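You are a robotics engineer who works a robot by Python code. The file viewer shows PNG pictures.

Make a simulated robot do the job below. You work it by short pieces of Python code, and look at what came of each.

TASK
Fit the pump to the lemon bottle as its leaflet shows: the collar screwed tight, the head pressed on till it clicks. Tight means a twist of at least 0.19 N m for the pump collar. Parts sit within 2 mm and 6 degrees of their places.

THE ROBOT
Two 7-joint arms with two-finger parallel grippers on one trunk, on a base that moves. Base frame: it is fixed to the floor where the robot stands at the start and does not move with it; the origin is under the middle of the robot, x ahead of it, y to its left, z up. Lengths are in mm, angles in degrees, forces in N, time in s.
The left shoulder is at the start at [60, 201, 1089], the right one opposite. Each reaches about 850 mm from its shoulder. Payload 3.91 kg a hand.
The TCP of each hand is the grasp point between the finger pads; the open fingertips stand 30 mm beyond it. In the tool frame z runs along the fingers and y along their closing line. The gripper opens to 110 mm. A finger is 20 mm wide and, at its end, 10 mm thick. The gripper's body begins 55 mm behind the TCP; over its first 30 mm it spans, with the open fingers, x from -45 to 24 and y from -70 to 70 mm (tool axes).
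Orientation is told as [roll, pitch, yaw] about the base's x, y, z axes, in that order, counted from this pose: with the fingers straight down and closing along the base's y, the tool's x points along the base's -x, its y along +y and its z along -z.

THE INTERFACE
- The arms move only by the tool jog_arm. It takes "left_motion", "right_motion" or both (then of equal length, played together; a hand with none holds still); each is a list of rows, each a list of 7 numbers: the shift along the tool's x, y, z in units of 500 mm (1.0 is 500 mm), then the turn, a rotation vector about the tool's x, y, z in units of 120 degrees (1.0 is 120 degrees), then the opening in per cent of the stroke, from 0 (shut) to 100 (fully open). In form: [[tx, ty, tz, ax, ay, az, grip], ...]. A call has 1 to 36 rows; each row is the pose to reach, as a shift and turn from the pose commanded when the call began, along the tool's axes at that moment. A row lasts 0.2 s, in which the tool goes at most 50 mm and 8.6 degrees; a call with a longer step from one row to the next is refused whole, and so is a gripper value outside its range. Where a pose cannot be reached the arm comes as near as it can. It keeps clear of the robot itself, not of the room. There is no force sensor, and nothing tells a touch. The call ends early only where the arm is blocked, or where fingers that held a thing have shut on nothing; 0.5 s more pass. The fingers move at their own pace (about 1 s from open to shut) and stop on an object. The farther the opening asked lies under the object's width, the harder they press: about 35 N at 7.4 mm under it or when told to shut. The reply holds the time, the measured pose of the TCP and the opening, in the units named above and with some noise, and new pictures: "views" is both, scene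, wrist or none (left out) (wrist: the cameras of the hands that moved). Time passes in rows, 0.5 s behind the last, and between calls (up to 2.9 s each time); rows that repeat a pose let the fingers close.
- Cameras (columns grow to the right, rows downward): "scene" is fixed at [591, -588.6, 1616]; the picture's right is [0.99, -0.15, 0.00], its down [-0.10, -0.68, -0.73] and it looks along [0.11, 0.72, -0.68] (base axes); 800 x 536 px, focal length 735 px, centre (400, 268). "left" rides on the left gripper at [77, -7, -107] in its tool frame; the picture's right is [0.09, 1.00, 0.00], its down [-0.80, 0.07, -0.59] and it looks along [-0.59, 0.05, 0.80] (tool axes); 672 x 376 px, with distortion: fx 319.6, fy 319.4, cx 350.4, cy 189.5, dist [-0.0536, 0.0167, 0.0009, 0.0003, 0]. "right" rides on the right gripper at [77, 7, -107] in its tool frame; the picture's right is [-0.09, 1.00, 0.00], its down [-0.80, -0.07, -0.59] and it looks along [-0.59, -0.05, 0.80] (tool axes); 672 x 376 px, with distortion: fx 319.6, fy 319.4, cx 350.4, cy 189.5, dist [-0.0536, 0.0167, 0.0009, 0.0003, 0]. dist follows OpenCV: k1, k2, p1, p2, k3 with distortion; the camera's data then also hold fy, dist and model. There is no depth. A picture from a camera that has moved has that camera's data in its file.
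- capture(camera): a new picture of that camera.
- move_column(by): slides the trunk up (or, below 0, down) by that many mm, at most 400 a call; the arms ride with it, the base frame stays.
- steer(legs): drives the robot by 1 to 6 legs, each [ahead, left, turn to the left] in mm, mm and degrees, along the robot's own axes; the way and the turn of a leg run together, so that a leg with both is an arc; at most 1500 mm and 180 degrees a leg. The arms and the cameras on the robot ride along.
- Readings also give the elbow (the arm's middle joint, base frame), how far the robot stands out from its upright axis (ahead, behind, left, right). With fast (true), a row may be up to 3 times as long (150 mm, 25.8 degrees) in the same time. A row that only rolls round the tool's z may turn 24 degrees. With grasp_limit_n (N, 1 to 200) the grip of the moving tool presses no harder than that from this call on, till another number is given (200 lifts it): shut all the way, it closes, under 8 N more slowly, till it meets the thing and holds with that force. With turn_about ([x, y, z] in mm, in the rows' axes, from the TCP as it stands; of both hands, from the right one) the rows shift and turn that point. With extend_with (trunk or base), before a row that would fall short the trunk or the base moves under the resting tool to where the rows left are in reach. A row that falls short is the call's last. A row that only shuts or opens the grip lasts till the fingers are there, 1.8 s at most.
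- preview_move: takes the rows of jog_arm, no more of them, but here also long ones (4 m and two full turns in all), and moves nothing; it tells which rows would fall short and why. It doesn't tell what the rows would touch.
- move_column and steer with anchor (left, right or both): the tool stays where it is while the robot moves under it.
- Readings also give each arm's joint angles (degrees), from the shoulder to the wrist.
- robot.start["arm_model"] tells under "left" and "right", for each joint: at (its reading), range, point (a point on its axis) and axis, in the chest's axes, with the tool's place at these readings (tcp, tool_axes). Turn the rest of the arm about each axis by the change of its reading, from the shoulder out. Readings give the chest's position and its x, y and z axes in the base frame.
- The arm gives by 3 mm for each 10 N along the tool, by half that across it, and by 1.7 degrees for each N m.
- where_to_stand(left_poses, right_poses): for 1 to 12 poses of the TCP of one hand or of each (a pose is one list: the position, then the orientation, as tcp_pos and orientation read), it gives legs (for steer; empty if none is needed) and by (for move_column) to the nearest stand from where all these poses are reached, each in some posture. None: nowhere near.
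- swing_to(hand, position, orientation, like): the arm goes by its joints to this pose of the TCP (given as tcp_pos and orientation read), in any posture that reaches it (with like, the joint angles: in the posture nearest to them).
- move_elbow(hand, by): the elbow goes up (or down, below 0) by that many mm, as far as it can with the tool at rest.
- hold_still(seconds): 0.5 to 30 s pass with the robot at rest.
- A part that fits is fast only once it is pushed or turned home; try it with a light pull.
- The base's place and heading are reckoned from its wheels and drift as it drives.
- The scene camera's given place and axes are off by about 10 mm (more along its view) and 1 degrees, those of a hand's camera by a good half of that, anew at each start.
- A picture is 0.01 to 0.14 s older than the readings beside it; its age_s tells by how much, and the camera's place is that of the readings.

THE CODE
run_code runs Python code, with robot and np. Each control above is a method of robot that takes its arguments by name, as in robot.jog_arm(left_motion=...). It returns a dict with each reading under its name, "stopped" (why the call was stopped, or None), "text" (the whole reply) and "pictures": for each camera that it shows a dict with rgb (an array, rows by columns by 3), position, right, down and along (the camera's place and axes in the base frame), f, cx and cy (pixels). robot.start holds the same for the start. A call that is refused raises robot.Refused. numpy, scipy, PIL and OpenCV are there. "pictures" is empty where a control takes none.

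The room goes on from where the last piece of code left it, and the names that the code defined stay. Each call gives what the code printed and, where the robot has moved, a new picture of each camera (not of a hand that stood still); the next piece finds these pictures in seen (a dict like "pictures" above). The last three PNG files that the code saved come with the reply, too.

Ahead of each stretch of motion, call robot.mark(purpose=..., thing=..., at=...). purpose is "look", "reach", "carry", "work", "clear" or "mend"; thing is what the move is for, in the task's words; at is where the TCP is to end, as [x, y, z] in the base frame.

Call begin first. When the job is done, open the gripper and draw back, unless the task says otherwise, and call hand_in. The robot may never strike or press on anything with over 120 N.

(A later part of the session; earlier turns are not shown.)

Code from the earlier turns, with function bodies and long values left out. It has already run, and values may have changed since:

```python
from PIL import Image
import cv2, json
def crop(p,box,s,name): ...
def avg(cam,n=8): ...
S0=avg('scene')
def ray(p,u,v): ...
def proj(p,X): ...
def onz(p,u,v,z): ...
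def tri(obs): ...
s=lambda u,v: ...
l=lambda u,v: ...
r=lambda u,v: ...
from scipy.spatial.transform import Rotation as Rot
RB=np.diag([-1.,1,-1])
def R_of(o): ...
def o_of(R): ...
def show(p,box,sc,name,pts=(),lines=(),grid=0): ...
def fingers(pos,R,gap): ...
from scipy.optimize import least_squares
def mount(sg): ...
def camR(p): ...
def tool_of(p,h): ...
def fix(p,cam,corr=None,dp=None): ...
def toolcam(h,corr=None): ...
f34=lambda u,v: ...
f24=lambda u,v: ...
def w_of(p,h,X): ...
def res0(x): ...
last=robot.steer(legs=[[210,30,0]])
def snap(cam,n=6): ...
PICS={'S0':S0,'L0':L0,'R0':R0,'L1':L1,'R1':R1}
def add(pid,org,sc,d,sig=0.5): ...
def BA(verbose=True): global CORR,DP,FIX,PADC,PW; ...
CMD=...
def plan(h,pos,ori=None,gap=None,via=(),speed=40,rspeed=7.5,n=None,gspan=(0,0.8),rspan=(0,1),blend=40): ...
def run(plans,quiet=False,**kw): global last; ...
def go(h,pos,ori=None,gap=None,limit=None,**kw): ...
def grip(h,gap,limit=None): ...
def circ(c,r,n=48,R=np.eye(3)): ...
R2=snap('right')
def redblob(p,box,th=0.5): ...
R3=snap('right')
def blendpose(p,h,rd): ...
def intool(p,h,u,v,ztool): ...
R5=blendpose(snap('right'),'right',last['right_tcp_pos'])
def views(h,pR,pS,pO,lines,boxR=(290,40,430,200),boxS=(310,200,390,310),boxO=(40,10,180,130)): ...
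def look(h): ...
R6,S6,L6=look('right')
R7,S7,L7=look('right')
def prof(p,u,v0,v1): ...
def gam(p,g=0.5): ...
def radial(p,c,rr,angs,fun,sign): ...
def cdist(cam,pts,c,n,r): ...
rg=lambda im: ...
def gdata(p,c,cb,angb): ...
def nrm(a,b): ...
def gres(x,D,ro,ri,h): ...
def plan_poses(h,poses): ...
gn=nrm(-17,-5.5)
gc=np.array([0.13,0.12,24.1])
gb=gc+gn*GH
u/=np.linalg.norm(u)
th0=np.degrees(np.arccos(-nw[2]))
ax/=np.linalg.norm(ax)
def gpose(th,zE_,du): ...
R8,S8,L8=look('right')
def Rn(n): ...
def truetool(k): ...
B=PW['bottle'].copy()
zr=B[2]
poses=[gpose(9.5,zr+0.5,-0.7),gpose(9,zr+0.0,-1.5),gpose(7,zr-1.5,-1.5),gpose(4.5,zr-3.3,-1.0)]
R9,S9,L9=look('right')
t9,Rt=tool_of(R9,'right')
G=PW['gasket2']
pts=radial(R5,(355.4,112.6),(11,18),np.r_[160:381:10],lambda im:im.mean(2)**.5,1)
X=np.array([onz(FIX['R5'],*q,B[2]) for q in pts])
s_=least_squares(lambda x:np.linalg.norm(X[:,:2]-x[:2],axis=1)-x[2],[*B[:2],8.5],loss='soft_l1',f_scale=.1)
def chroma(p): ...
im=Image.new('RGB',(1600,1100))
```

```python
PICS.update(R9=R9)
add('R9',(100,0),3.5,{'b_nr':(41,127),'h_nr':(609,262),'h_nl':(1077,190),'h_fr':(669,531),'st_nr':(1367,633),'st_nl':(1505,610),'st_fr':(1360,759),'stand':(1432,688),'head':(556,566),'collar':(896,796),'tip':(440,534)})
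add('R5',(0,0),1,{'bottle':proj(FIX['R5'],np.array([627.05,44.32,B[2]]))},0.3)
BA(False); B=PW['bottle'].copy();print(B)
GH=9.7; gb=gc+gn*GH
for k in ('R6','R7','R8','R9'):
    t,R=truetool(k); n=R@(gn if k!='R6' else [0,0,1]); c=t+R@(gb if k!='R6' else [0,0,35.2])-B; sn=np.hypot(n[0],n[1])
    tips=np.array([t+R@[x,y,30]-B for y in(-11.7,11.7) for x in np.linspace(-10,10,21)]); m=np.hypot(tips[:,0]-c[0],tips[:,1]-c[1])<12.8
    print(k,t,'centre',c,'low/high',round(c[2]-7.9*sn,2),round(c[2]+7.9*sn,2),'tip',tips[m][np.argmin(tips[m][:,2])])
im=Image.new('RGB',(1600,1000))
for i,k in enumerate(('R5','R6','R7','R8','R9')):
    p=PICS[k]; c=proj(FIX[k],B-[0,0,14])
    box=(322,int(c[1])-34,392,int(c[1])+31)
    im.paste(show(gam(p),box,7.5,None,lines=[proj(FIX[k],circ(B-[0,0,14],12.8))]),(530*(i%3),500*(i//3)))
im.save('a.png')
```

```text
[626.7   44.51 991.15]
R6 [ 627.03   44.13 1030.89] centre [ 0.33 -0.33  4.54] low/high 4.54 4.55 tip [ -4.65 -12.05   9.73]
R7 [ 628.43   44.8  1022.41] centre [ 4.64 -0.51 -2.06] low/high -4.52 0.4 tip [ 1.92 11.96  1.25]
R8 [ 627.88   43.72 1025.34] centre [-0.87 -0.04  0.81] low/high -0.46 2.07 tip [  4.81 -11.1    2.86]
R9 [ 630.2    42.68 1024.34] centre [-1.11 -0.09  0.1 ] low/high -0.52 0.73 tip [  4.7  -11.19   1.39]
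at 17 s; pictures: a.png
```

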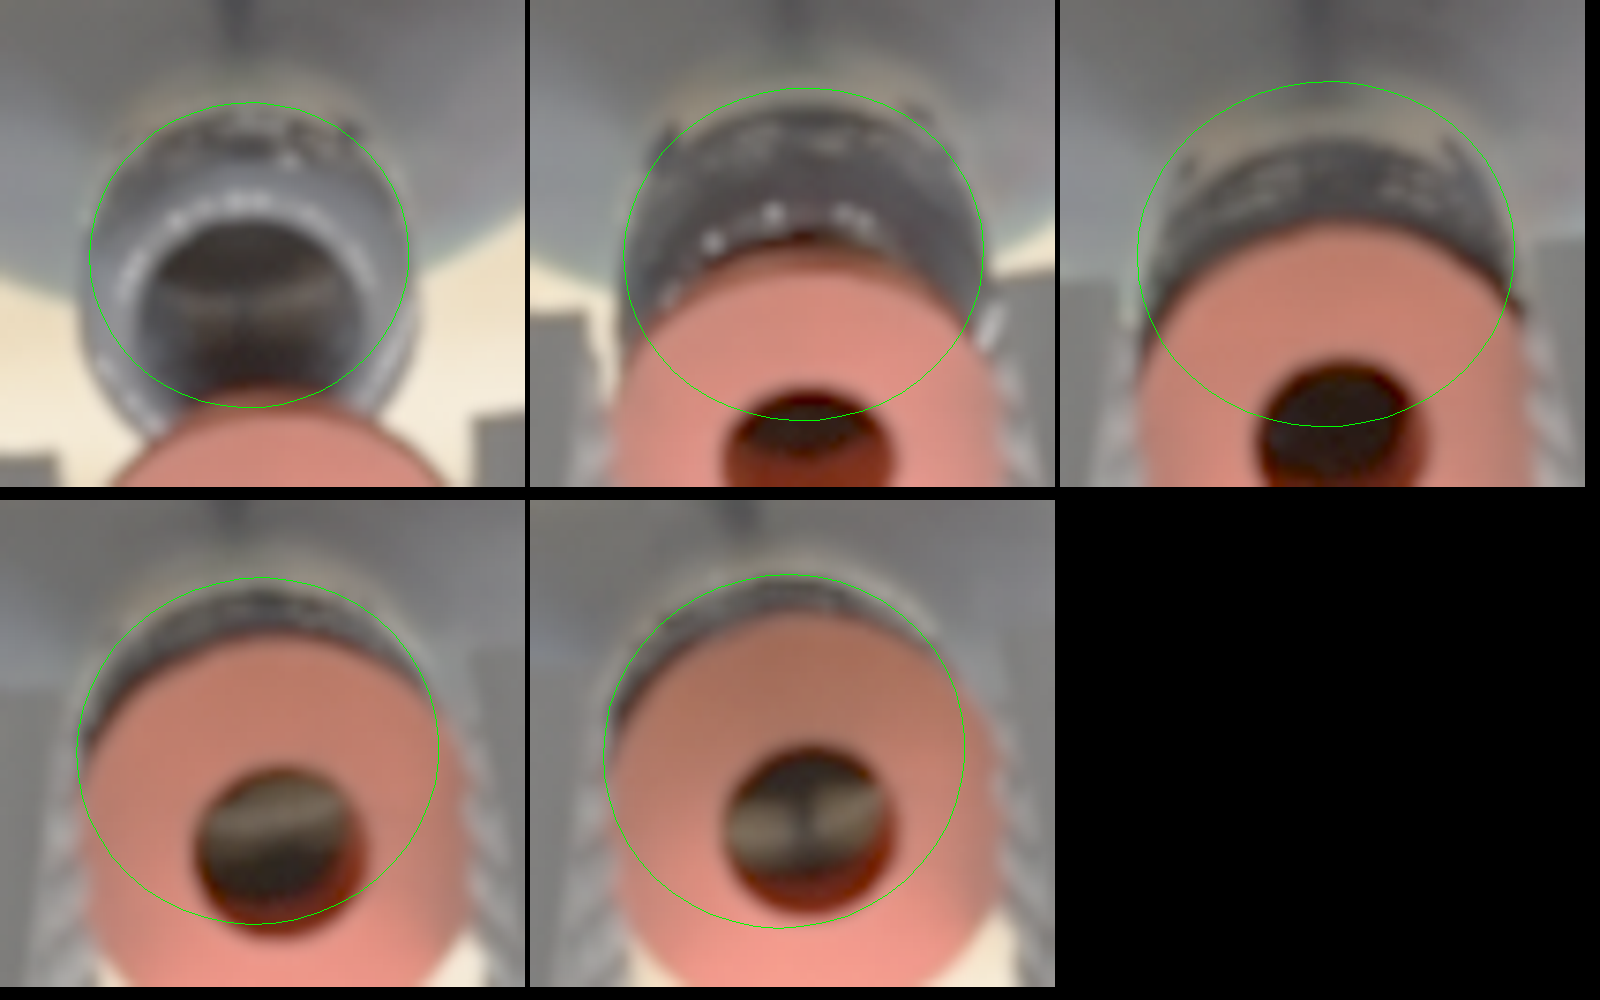

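```python
OFFR=np.array([-1.3,0.6,0.9])
def gpose2(th,zlow,du,g=0):
    R=Rot.from_rotvec(ax*np.radians(th0-th)).as_matrix()@RB
    c=np.r_[B[:2]+u[:2]*du,B[2]+zlow+7.9*np.sin(np.radians(th))]
    return c-R@gb-OFFR,R,g
poses=[gpose2(7,1.3,-0.8),gpose2(10,1.3,1.0),gpose2(13,-0.5,1.5),gpose2(14,-2.6,1.3),gpose2(14,-2.9,-0.3),gpose2(13.5,-2.9,-1.6)]
robot.mark(purpose='mend',thing='centre the gasket in the bottle mouth',at=[float(v) for v in poses[-1][0]])
run({'right':plan_poses('right',poses)}); print(last['chest axes'])
R10,S10,L10=look('right'); t10,Rt=tool_of(R10,'right');print(t10,t10+Rt@gb-B)
def shift(pa,pb,box):
    a=cv2.cvtColor(pa['rgb'],cv2.COLOR_RGB2GRAY).astype(np.float32);b=cv2.cvtColor(pb['rgb'],cv2.COLOR_RGB2GRAY).astype(np.float32)
    W=np.float32([[1,0,box[0]],[0,1,box[1]]])
    cc,W=cv2.findTransformECC(a[box[1]:box[3],box[0]:box[2]].copy(),b,W,cv2.MOTION_TRANSLATION,(3,100,1e-6),None,3)
    return np.array([W[0,2]-box[0],W[1,2]-box[1],cc])
BOXB=(330,294,372,314)
for p in (S6,S7,S8,S9,S10): print(shift(S0,p,BOXB))
views('right',gam(R10,.7),S10,gam(L10,.7),[circ(B-[0,0,14],12.8),circ(t10+Rt@gc,12.6,R=Rn(Rt@gn))])
```

```text
right t 18.2 cmd [ 626.16   44.41 1022.65] [1.29 4.07 0.05] meas-cmd [-2.36 -0.11 -0.15] [1.3, 4.2, 0.1] gap 23.4 q [-22.7, 38.9, 15.8, 93.4, -24.4, 65.9, 50.7] chest [211.3, 28.8, 1086.9]
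[[1.0, 0.0028, -0.0017], [-0.0028, 1.0, -0.0005], [0.0017, 0.0005, 1.0]]
[ 623.58   44.59 1022.75] [-2.88  0.13 -1.85]
[-0.02 -0.04  1.  ]
[1.6  0.92 0.98]
[-0.01 -0.06  1.  ]
[-0.98 -0.44  1.  ]
[-1.67 -1.35  0.98]
at 18 s; pictures: scene, right, a.png, b.png, c.png
```

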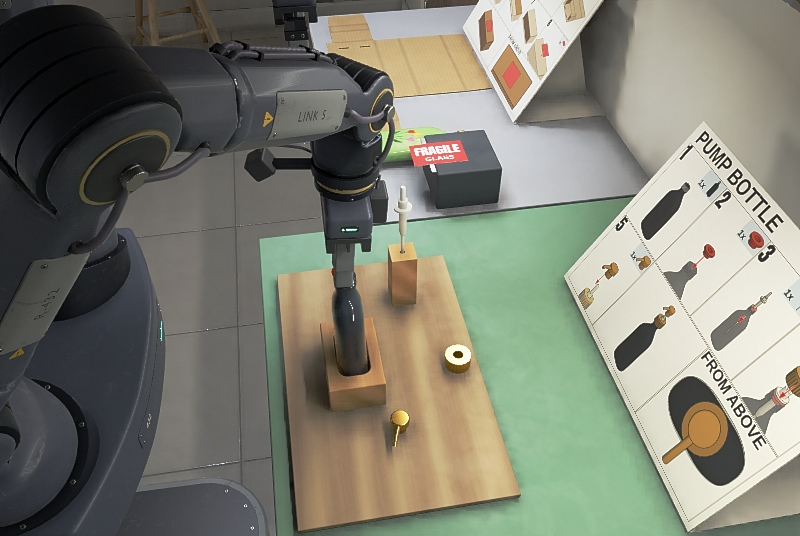

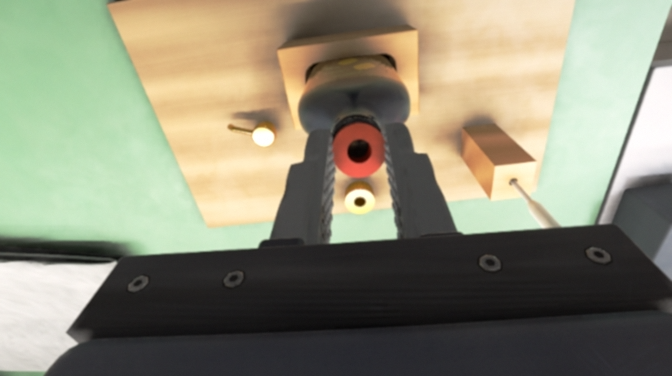

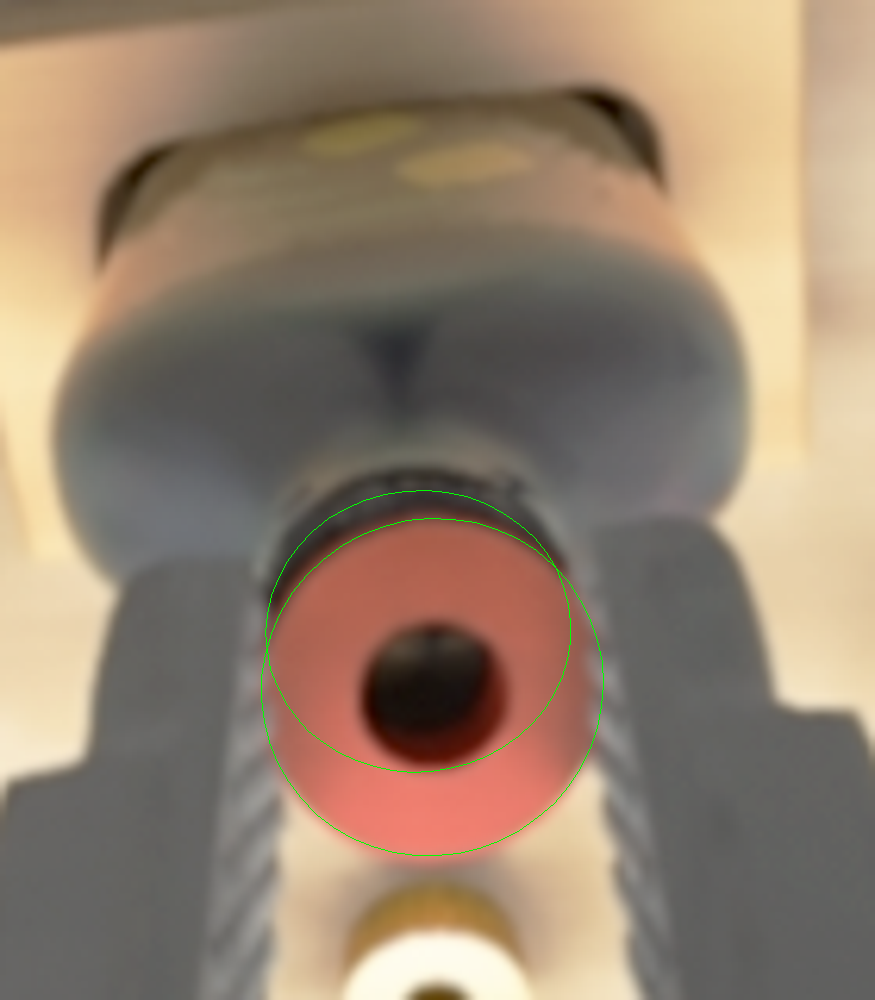

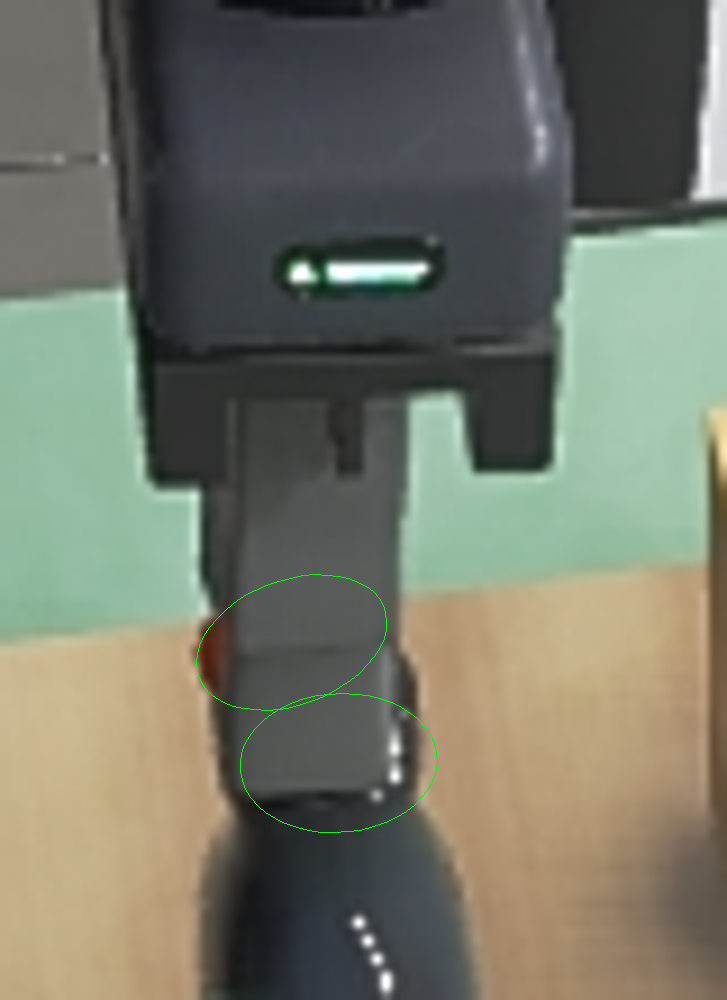

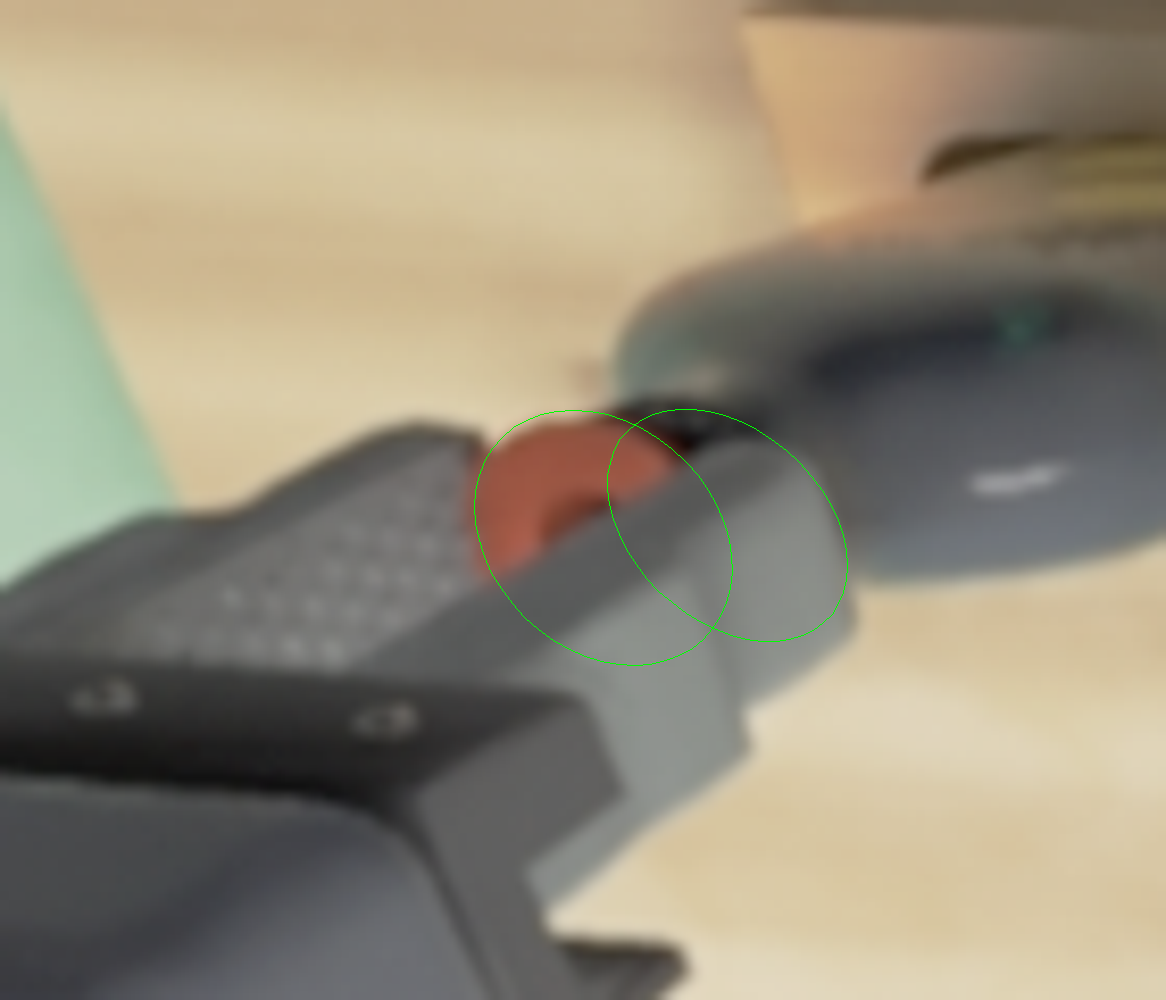

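```python
poses=[gpose2(11,-3.0,-1.3),gpose2(8.5,-3.1,-1.0),gpose2(6,-3.1,-0.7)]
robot.mark(purpose='mend',thing='lower the gasket into the bottle mouth',at=[float(v) for v in poses[-1][0]])
run({'right':plan_poses('right',poses)}); print(last['chest axes'])
R11,S11,L11=look('right'); t11,Rt=tool_of(R11,'right');print(t11,t11+Rt@gb-B,shift(S0,S11,BOXB))
views('right',gam(R11,.7),S11,gam(L11,.7),[circ(B-[0,0,14],12.8),circ(t11+Rt@gc,12.6,R=Rn(Rt@gn))])
```

```text
right t 19.4 cmd [ 631.19   42.82 1021.18] [ 3.58 11.22  0.35] meas-cmd [-0.89  0.38  1.92] [3.5, 11.4, 0.4] gap 23.4 q [-19.1, 42.0, 17.3, 88.1, -19.4, 71.6, 45.5] chest [211.2, 28.8, 1086.9]
[[1.0, 0.0028, -0.0015], [-0.0028, 1.0, -0.0005], [0.0015, 0.0005, 1.0]]
[ 629.96   43.29 1022.91] [-0.66  0.12 -1.43] [-0.78 -0.76  0.98]
at 19 s; pictures: scene, right, a.png, b.png, c.png
```

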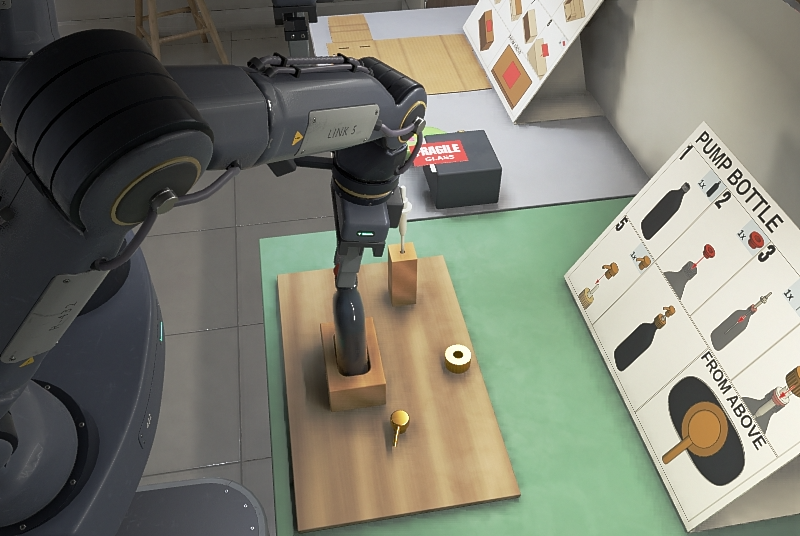

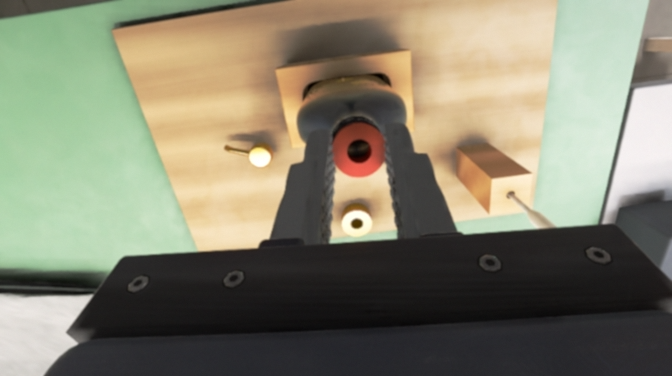

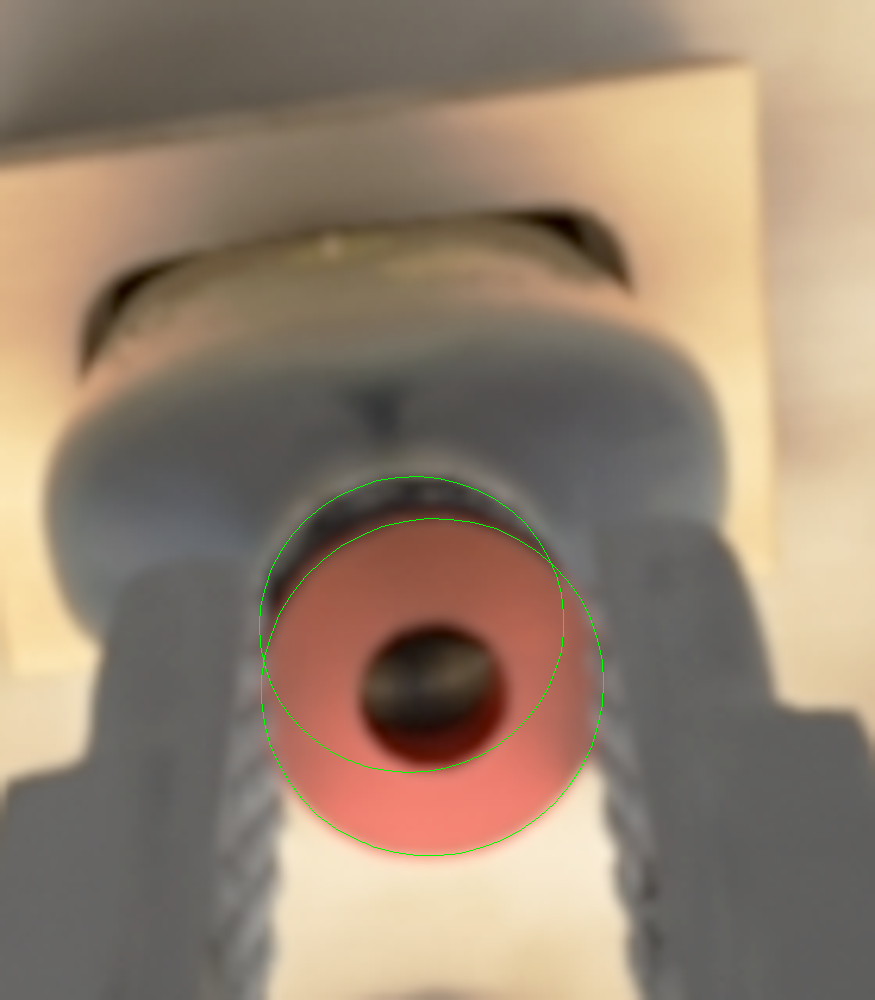

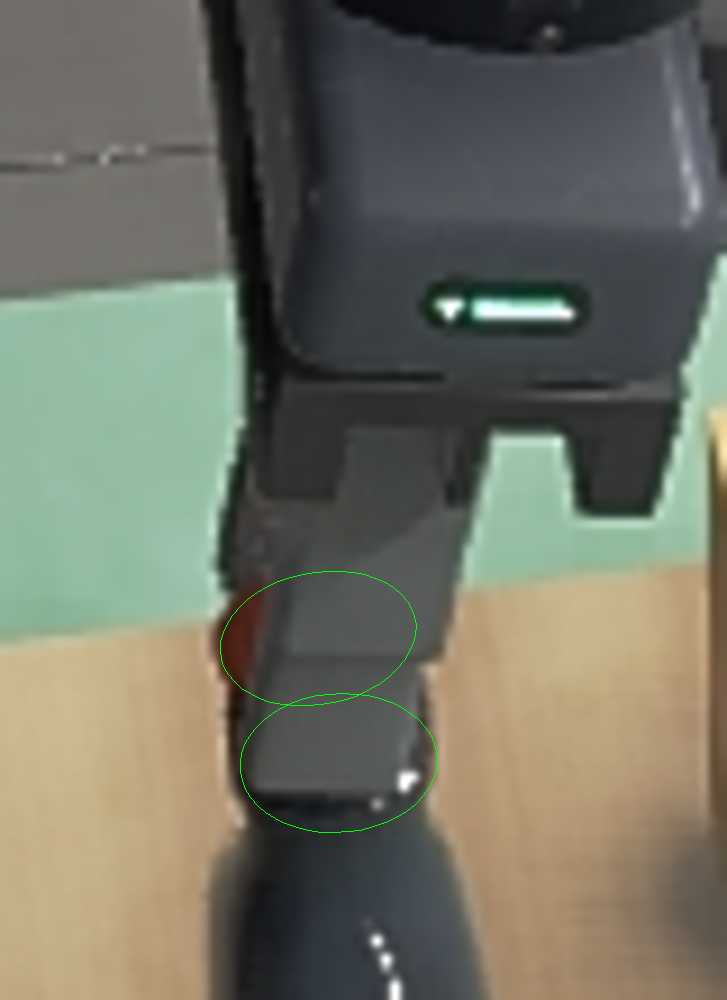

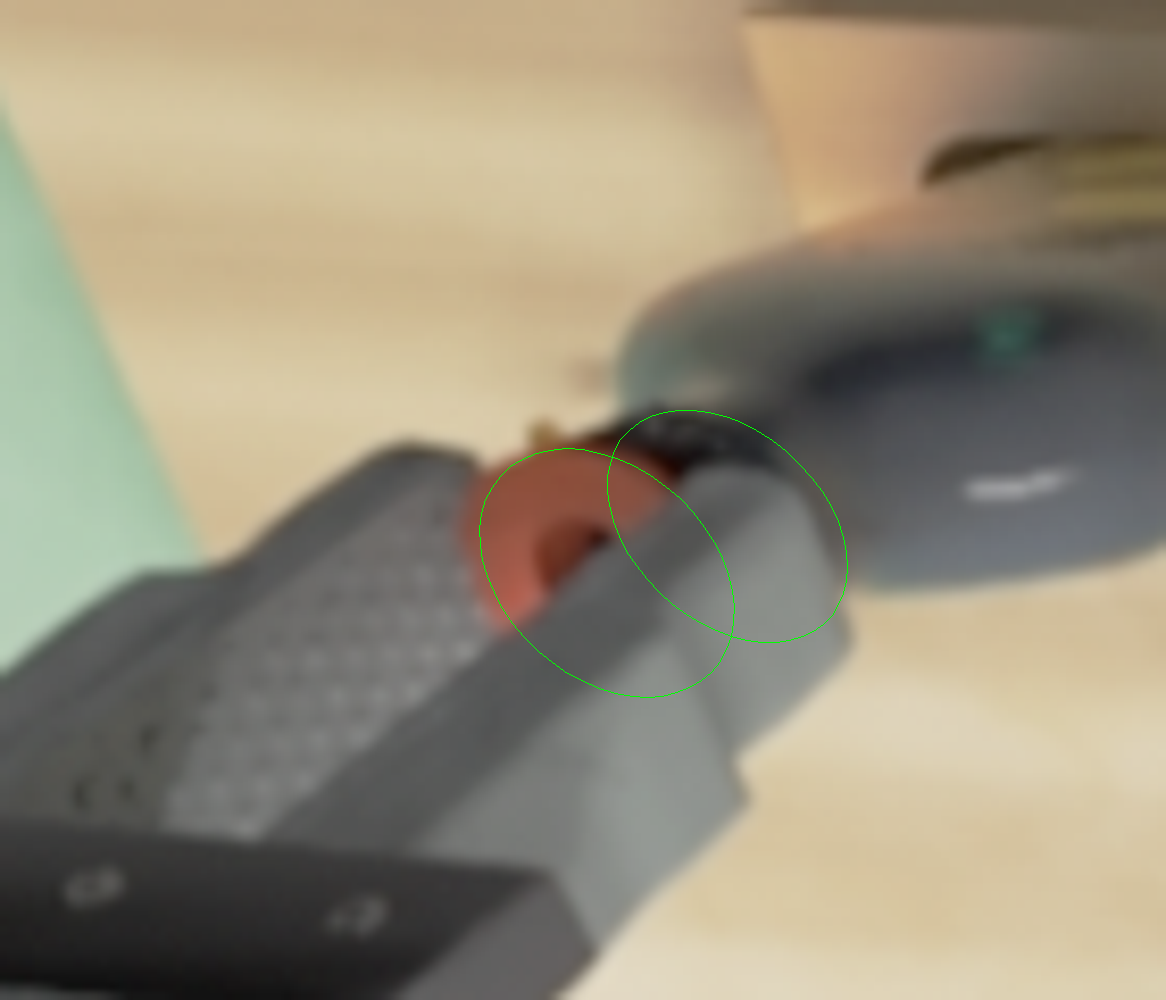

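```python
robot.mark(purpose='clear',thing='gasket in the bottle mouth',at=[float(v) for v in CMD['right'][0]])
grip('right',36); print(last['chest axes'])
R12,S12,L12=look('right'); t12,Rt=tool_of(R12,'right');print(t12,shift(S0,S12,BOXB))
views('right',gam(R12,.7),S12,gam(L12,.7),[circ(B+[0,0,2.2],12.6)])
```

```text
right t 20.2 cmd [ 631.19   42.82 1021.18] [ 3.58 11.22  0.35] meas-cmd [-1.99  1.08  3.22] [3.5, 11.5, 0.4] gap 36.0 q [-19.1, 42.0, 17.3, 88.0, -19.3, 71.7, 45.6] chest [211.1, 28.9, 1086.9]
[[1.0, 0.0028, -0.0015], [-0.0028, 1.0, -0.0006], [0.0015, 0.0006, 1.0]]
[ 629.82   44.46 1023.87] [-0.03  3.68  0.99]
at 20 s; pictures: scene, right, a.png, b.png, c.png
```

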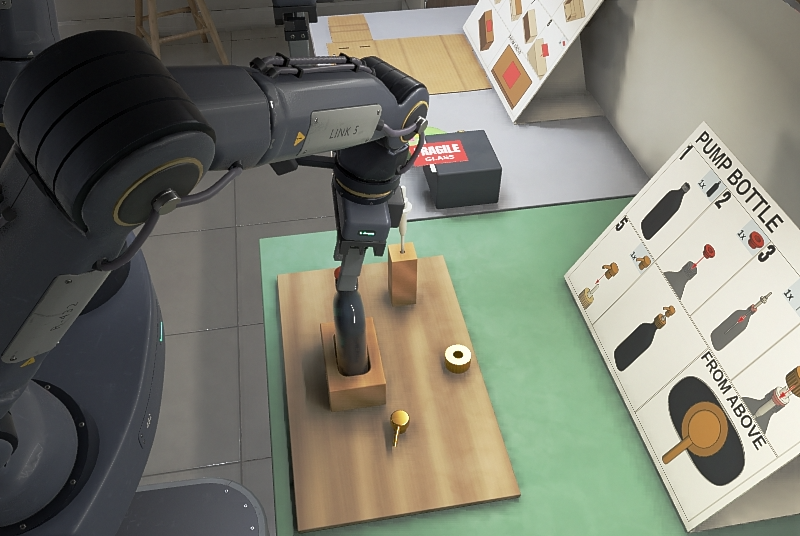

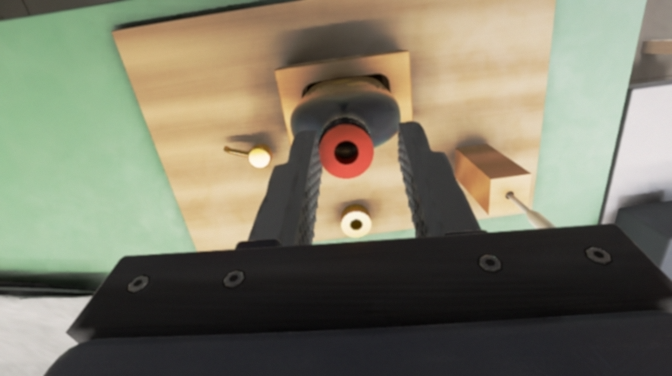

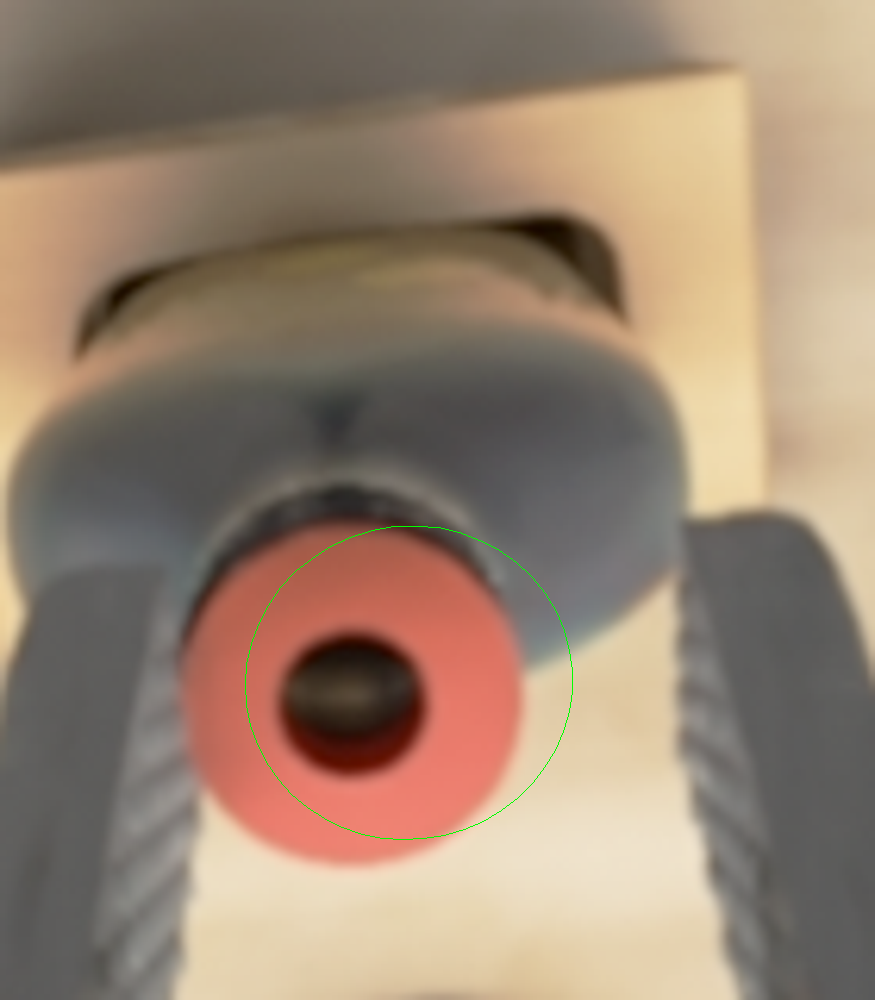

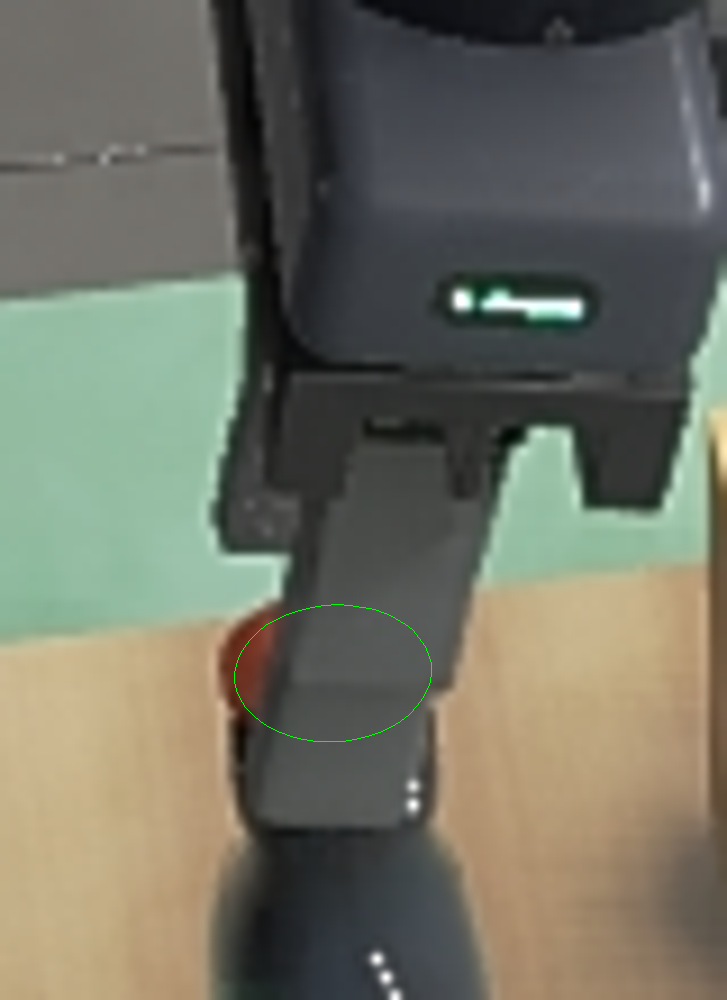

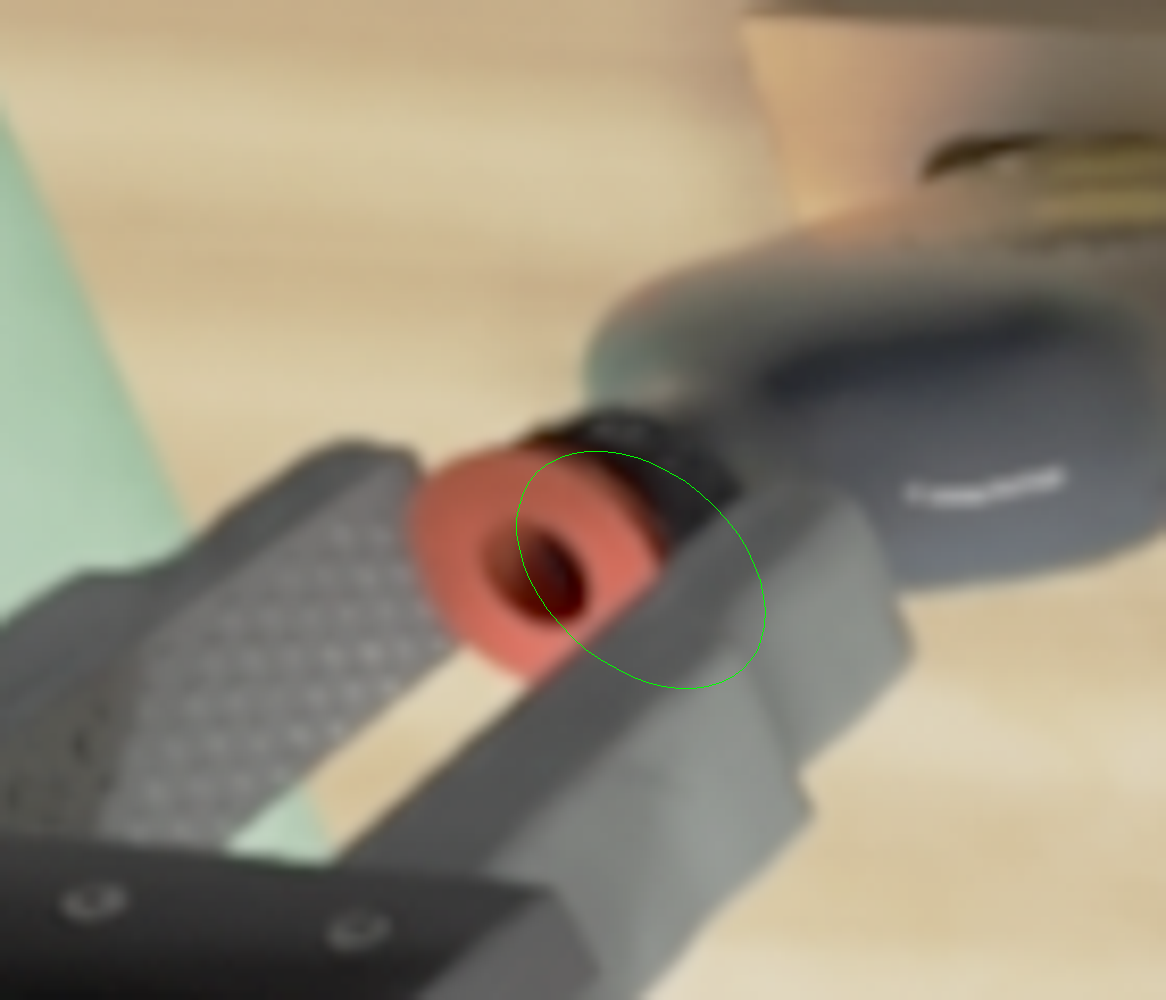

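```python
p0,Rc,_=CMD['right']
poses=[(p0+[0,2.8,0],Rc,36),(p0+[0,5.3,1],Rc,36),(p0+[-.5,4.2,4.5],R_of([3.3,10.3,.3]),36),(p0+[-2,2.5,11],R_of([1.8,5.5,.15]),36),([628.2,43.9,1040],RB,36)]
robot.mark(purpose='clear',thing='gasket in the bottle mouth',at=[627,44.5,1040])
run({'right':plan_poses('right',poses)}); print(last['chest axes'])
R13,S13,L13=look('right'); t13,Rt=tool_of(R13,'right');print(t13,shift(S0,S13,BOXB))
views('right',gam(R13,.7),S13,gam(L13,.7),[circ(B+[0,0,2.2],12.6)])
```

```text
right t 21.7 cmd [ 628.2   43.9 1040. ] [0. 0. 0.] meas-cmd [-1.2  0.4  0.7] [0.3, 0.0, 0.1] gap 36.0 q [-25.2, 36.5, 14.7, 93.9, -26.7, 66.0, 52.5] chest [211.2, 28.8, 1086.9]
[[1.0, 0.0028, -0.0015], [-0.0028, 1.0, -0.0005], [0.0015, 0.0005, 1.0]]
[ 626.54   44.32 1040.49] [ 0.25 -0.67  0.99]
at 22 s; pictures: scene, right, a.png, b.png, c.png
```

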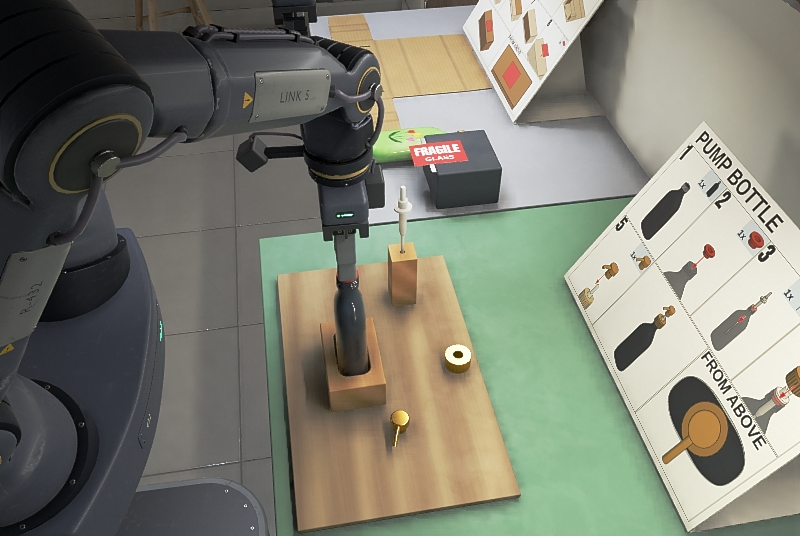

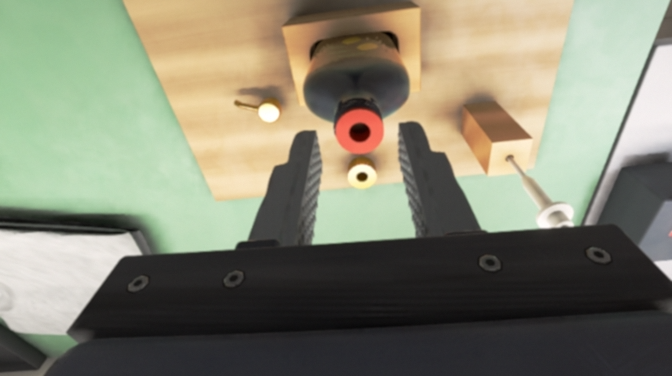

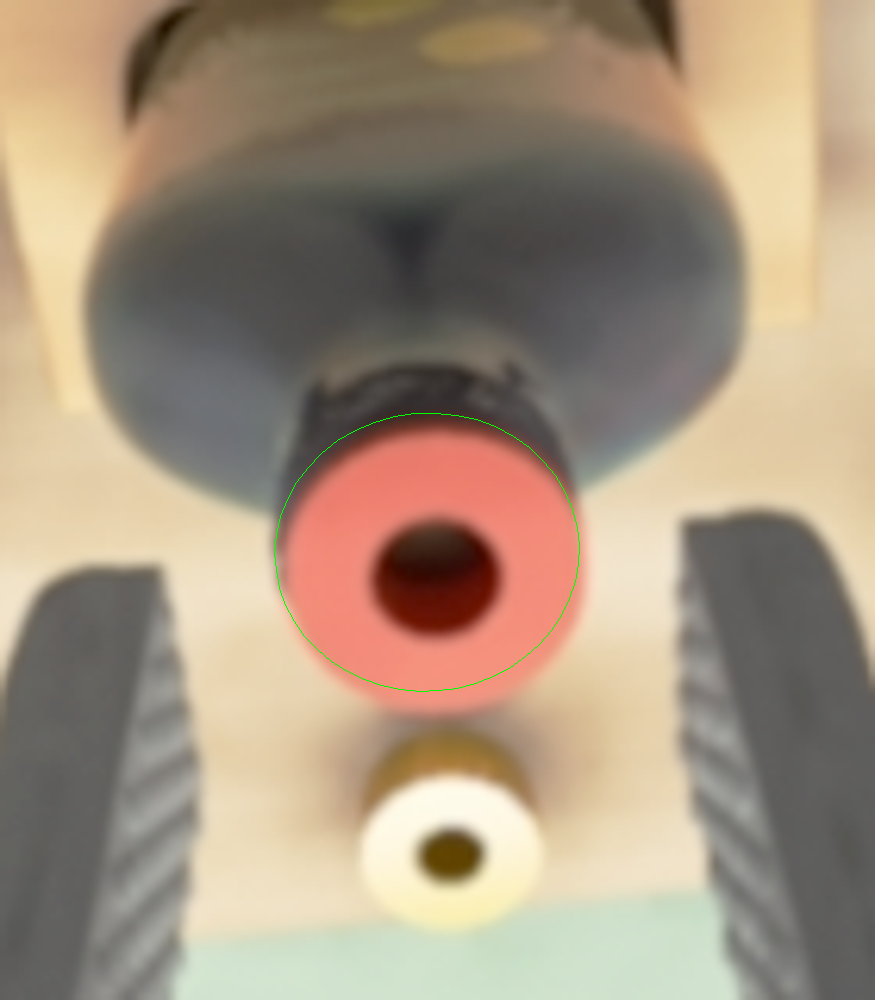

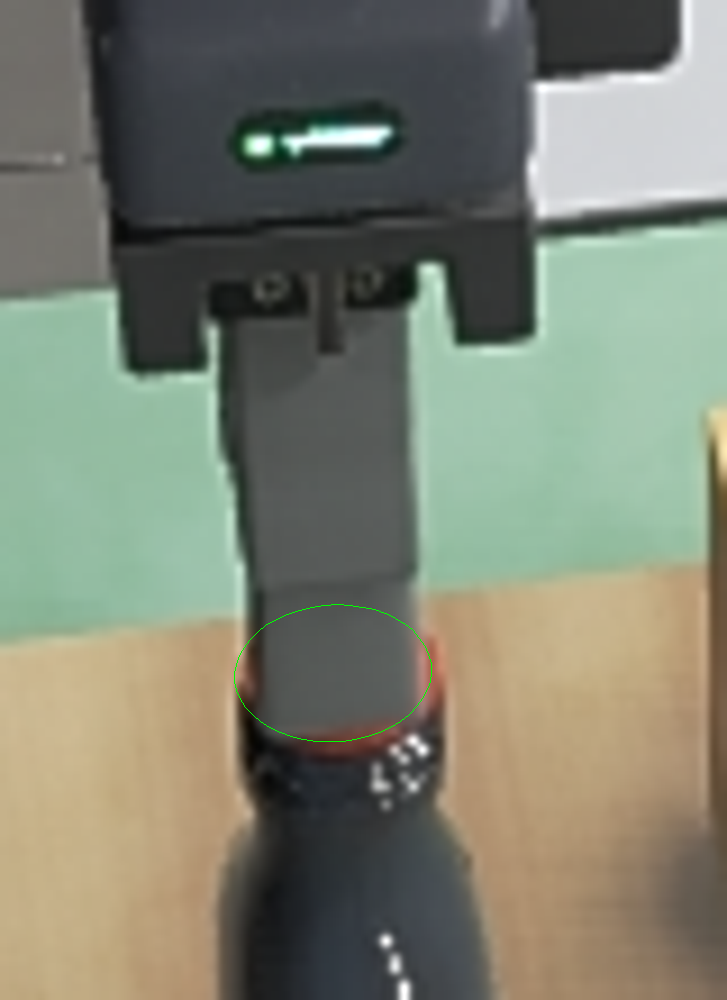

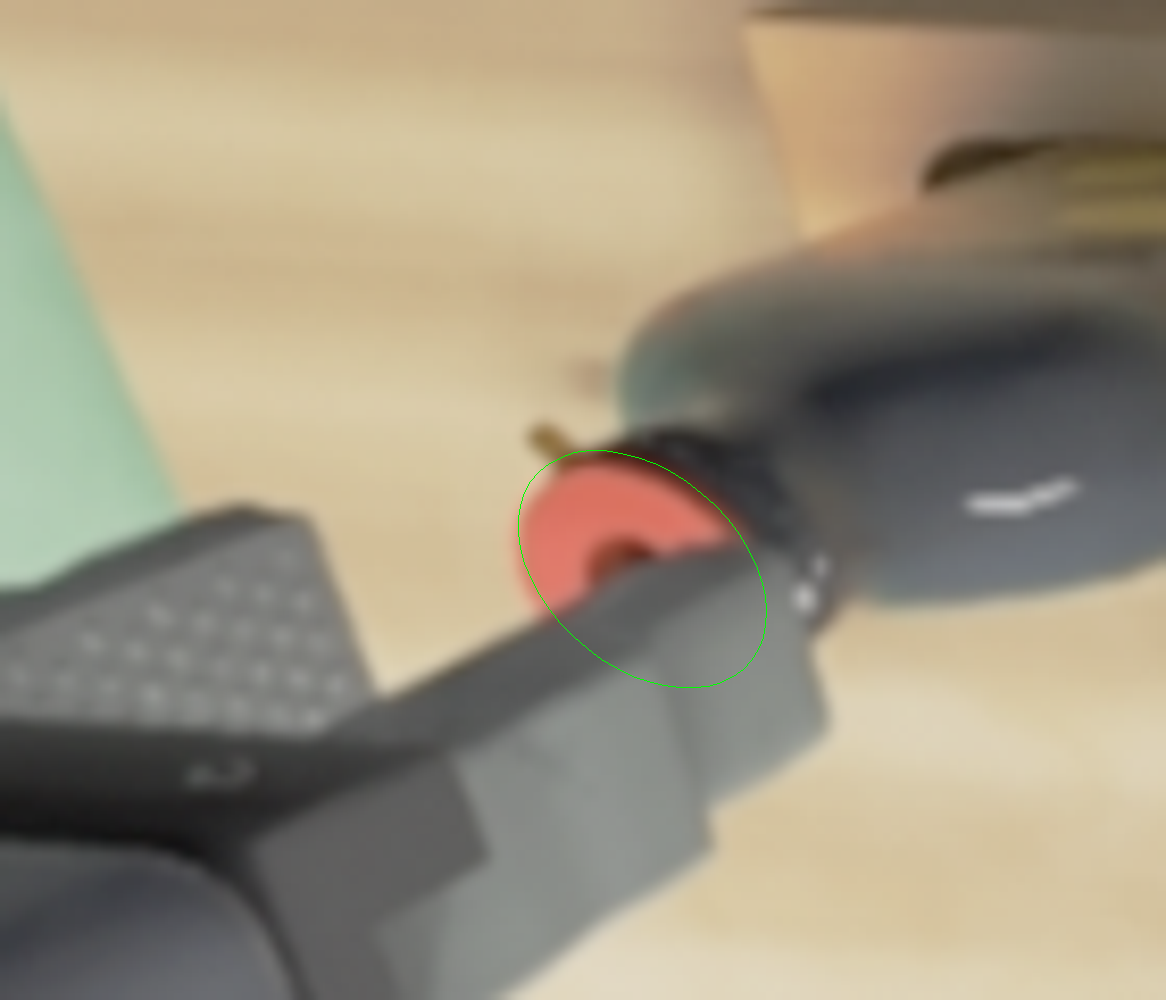

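```python
robot.mark(purpose='reach',thing='pump in its stand',at=[712.7,177,1010])
run({'right':plan('right',[548,-160,1120],[0,0,3],44,via=[[620,25,1075]],n=8),'left':plan('left',[712.7,176.9,1030],[0,0,0],34,via=[[706,181,1090]],n=8)})
L14,S14,R14=look('left'); t14,Rt=tool_of(L14,'left');print(t14)
show(L14,(60,0,480,250),3.8,'a.png',lines=[proj(fix(L14,'left'),L) for L in (circ(PW['flange'],12),circ(PW['boss'],6),circ(PW['stem'],3.5))])
show(S14,(320,160,440,310),7,'b.png')
show(R14,(380,20,672,240),5,'c.png')
print(redblob(S14,(330,260,366,292)))
```

```text
right t 24.3 cmd [ 548. -160. 1120.] [0. 0. 3.] meas-cmd [-1.4  1.2  0. ] [0.1, 0.0, 3.1] gap 42.1 q [-8.3, 0.3, 10.3, 111.9, -19.7, 75.3, 22.1] chest [210.7, 29.3, 1086.7]
left t 24.3 cmd [ 712.7  176.9 1030. ] [0. 0. 0.] meas-cmd [-1.2  1.4  1.1] [-0.2, -0.1, 0.1] gap 33.8 q [-13.2, 33.1, -0.5, 87.8, -21.2, 65.0, 22.8] chest [210.7, 29.3, 1086.7]
[ 711.61  178.1  1031.02]
[array([347.8 , 274.02,  14.73,  21.11]), array([347.53, 273.22,   6.53,   8.99])]
at 24 s; pictures: scene, right, left, a.png, b.png, c.png
```

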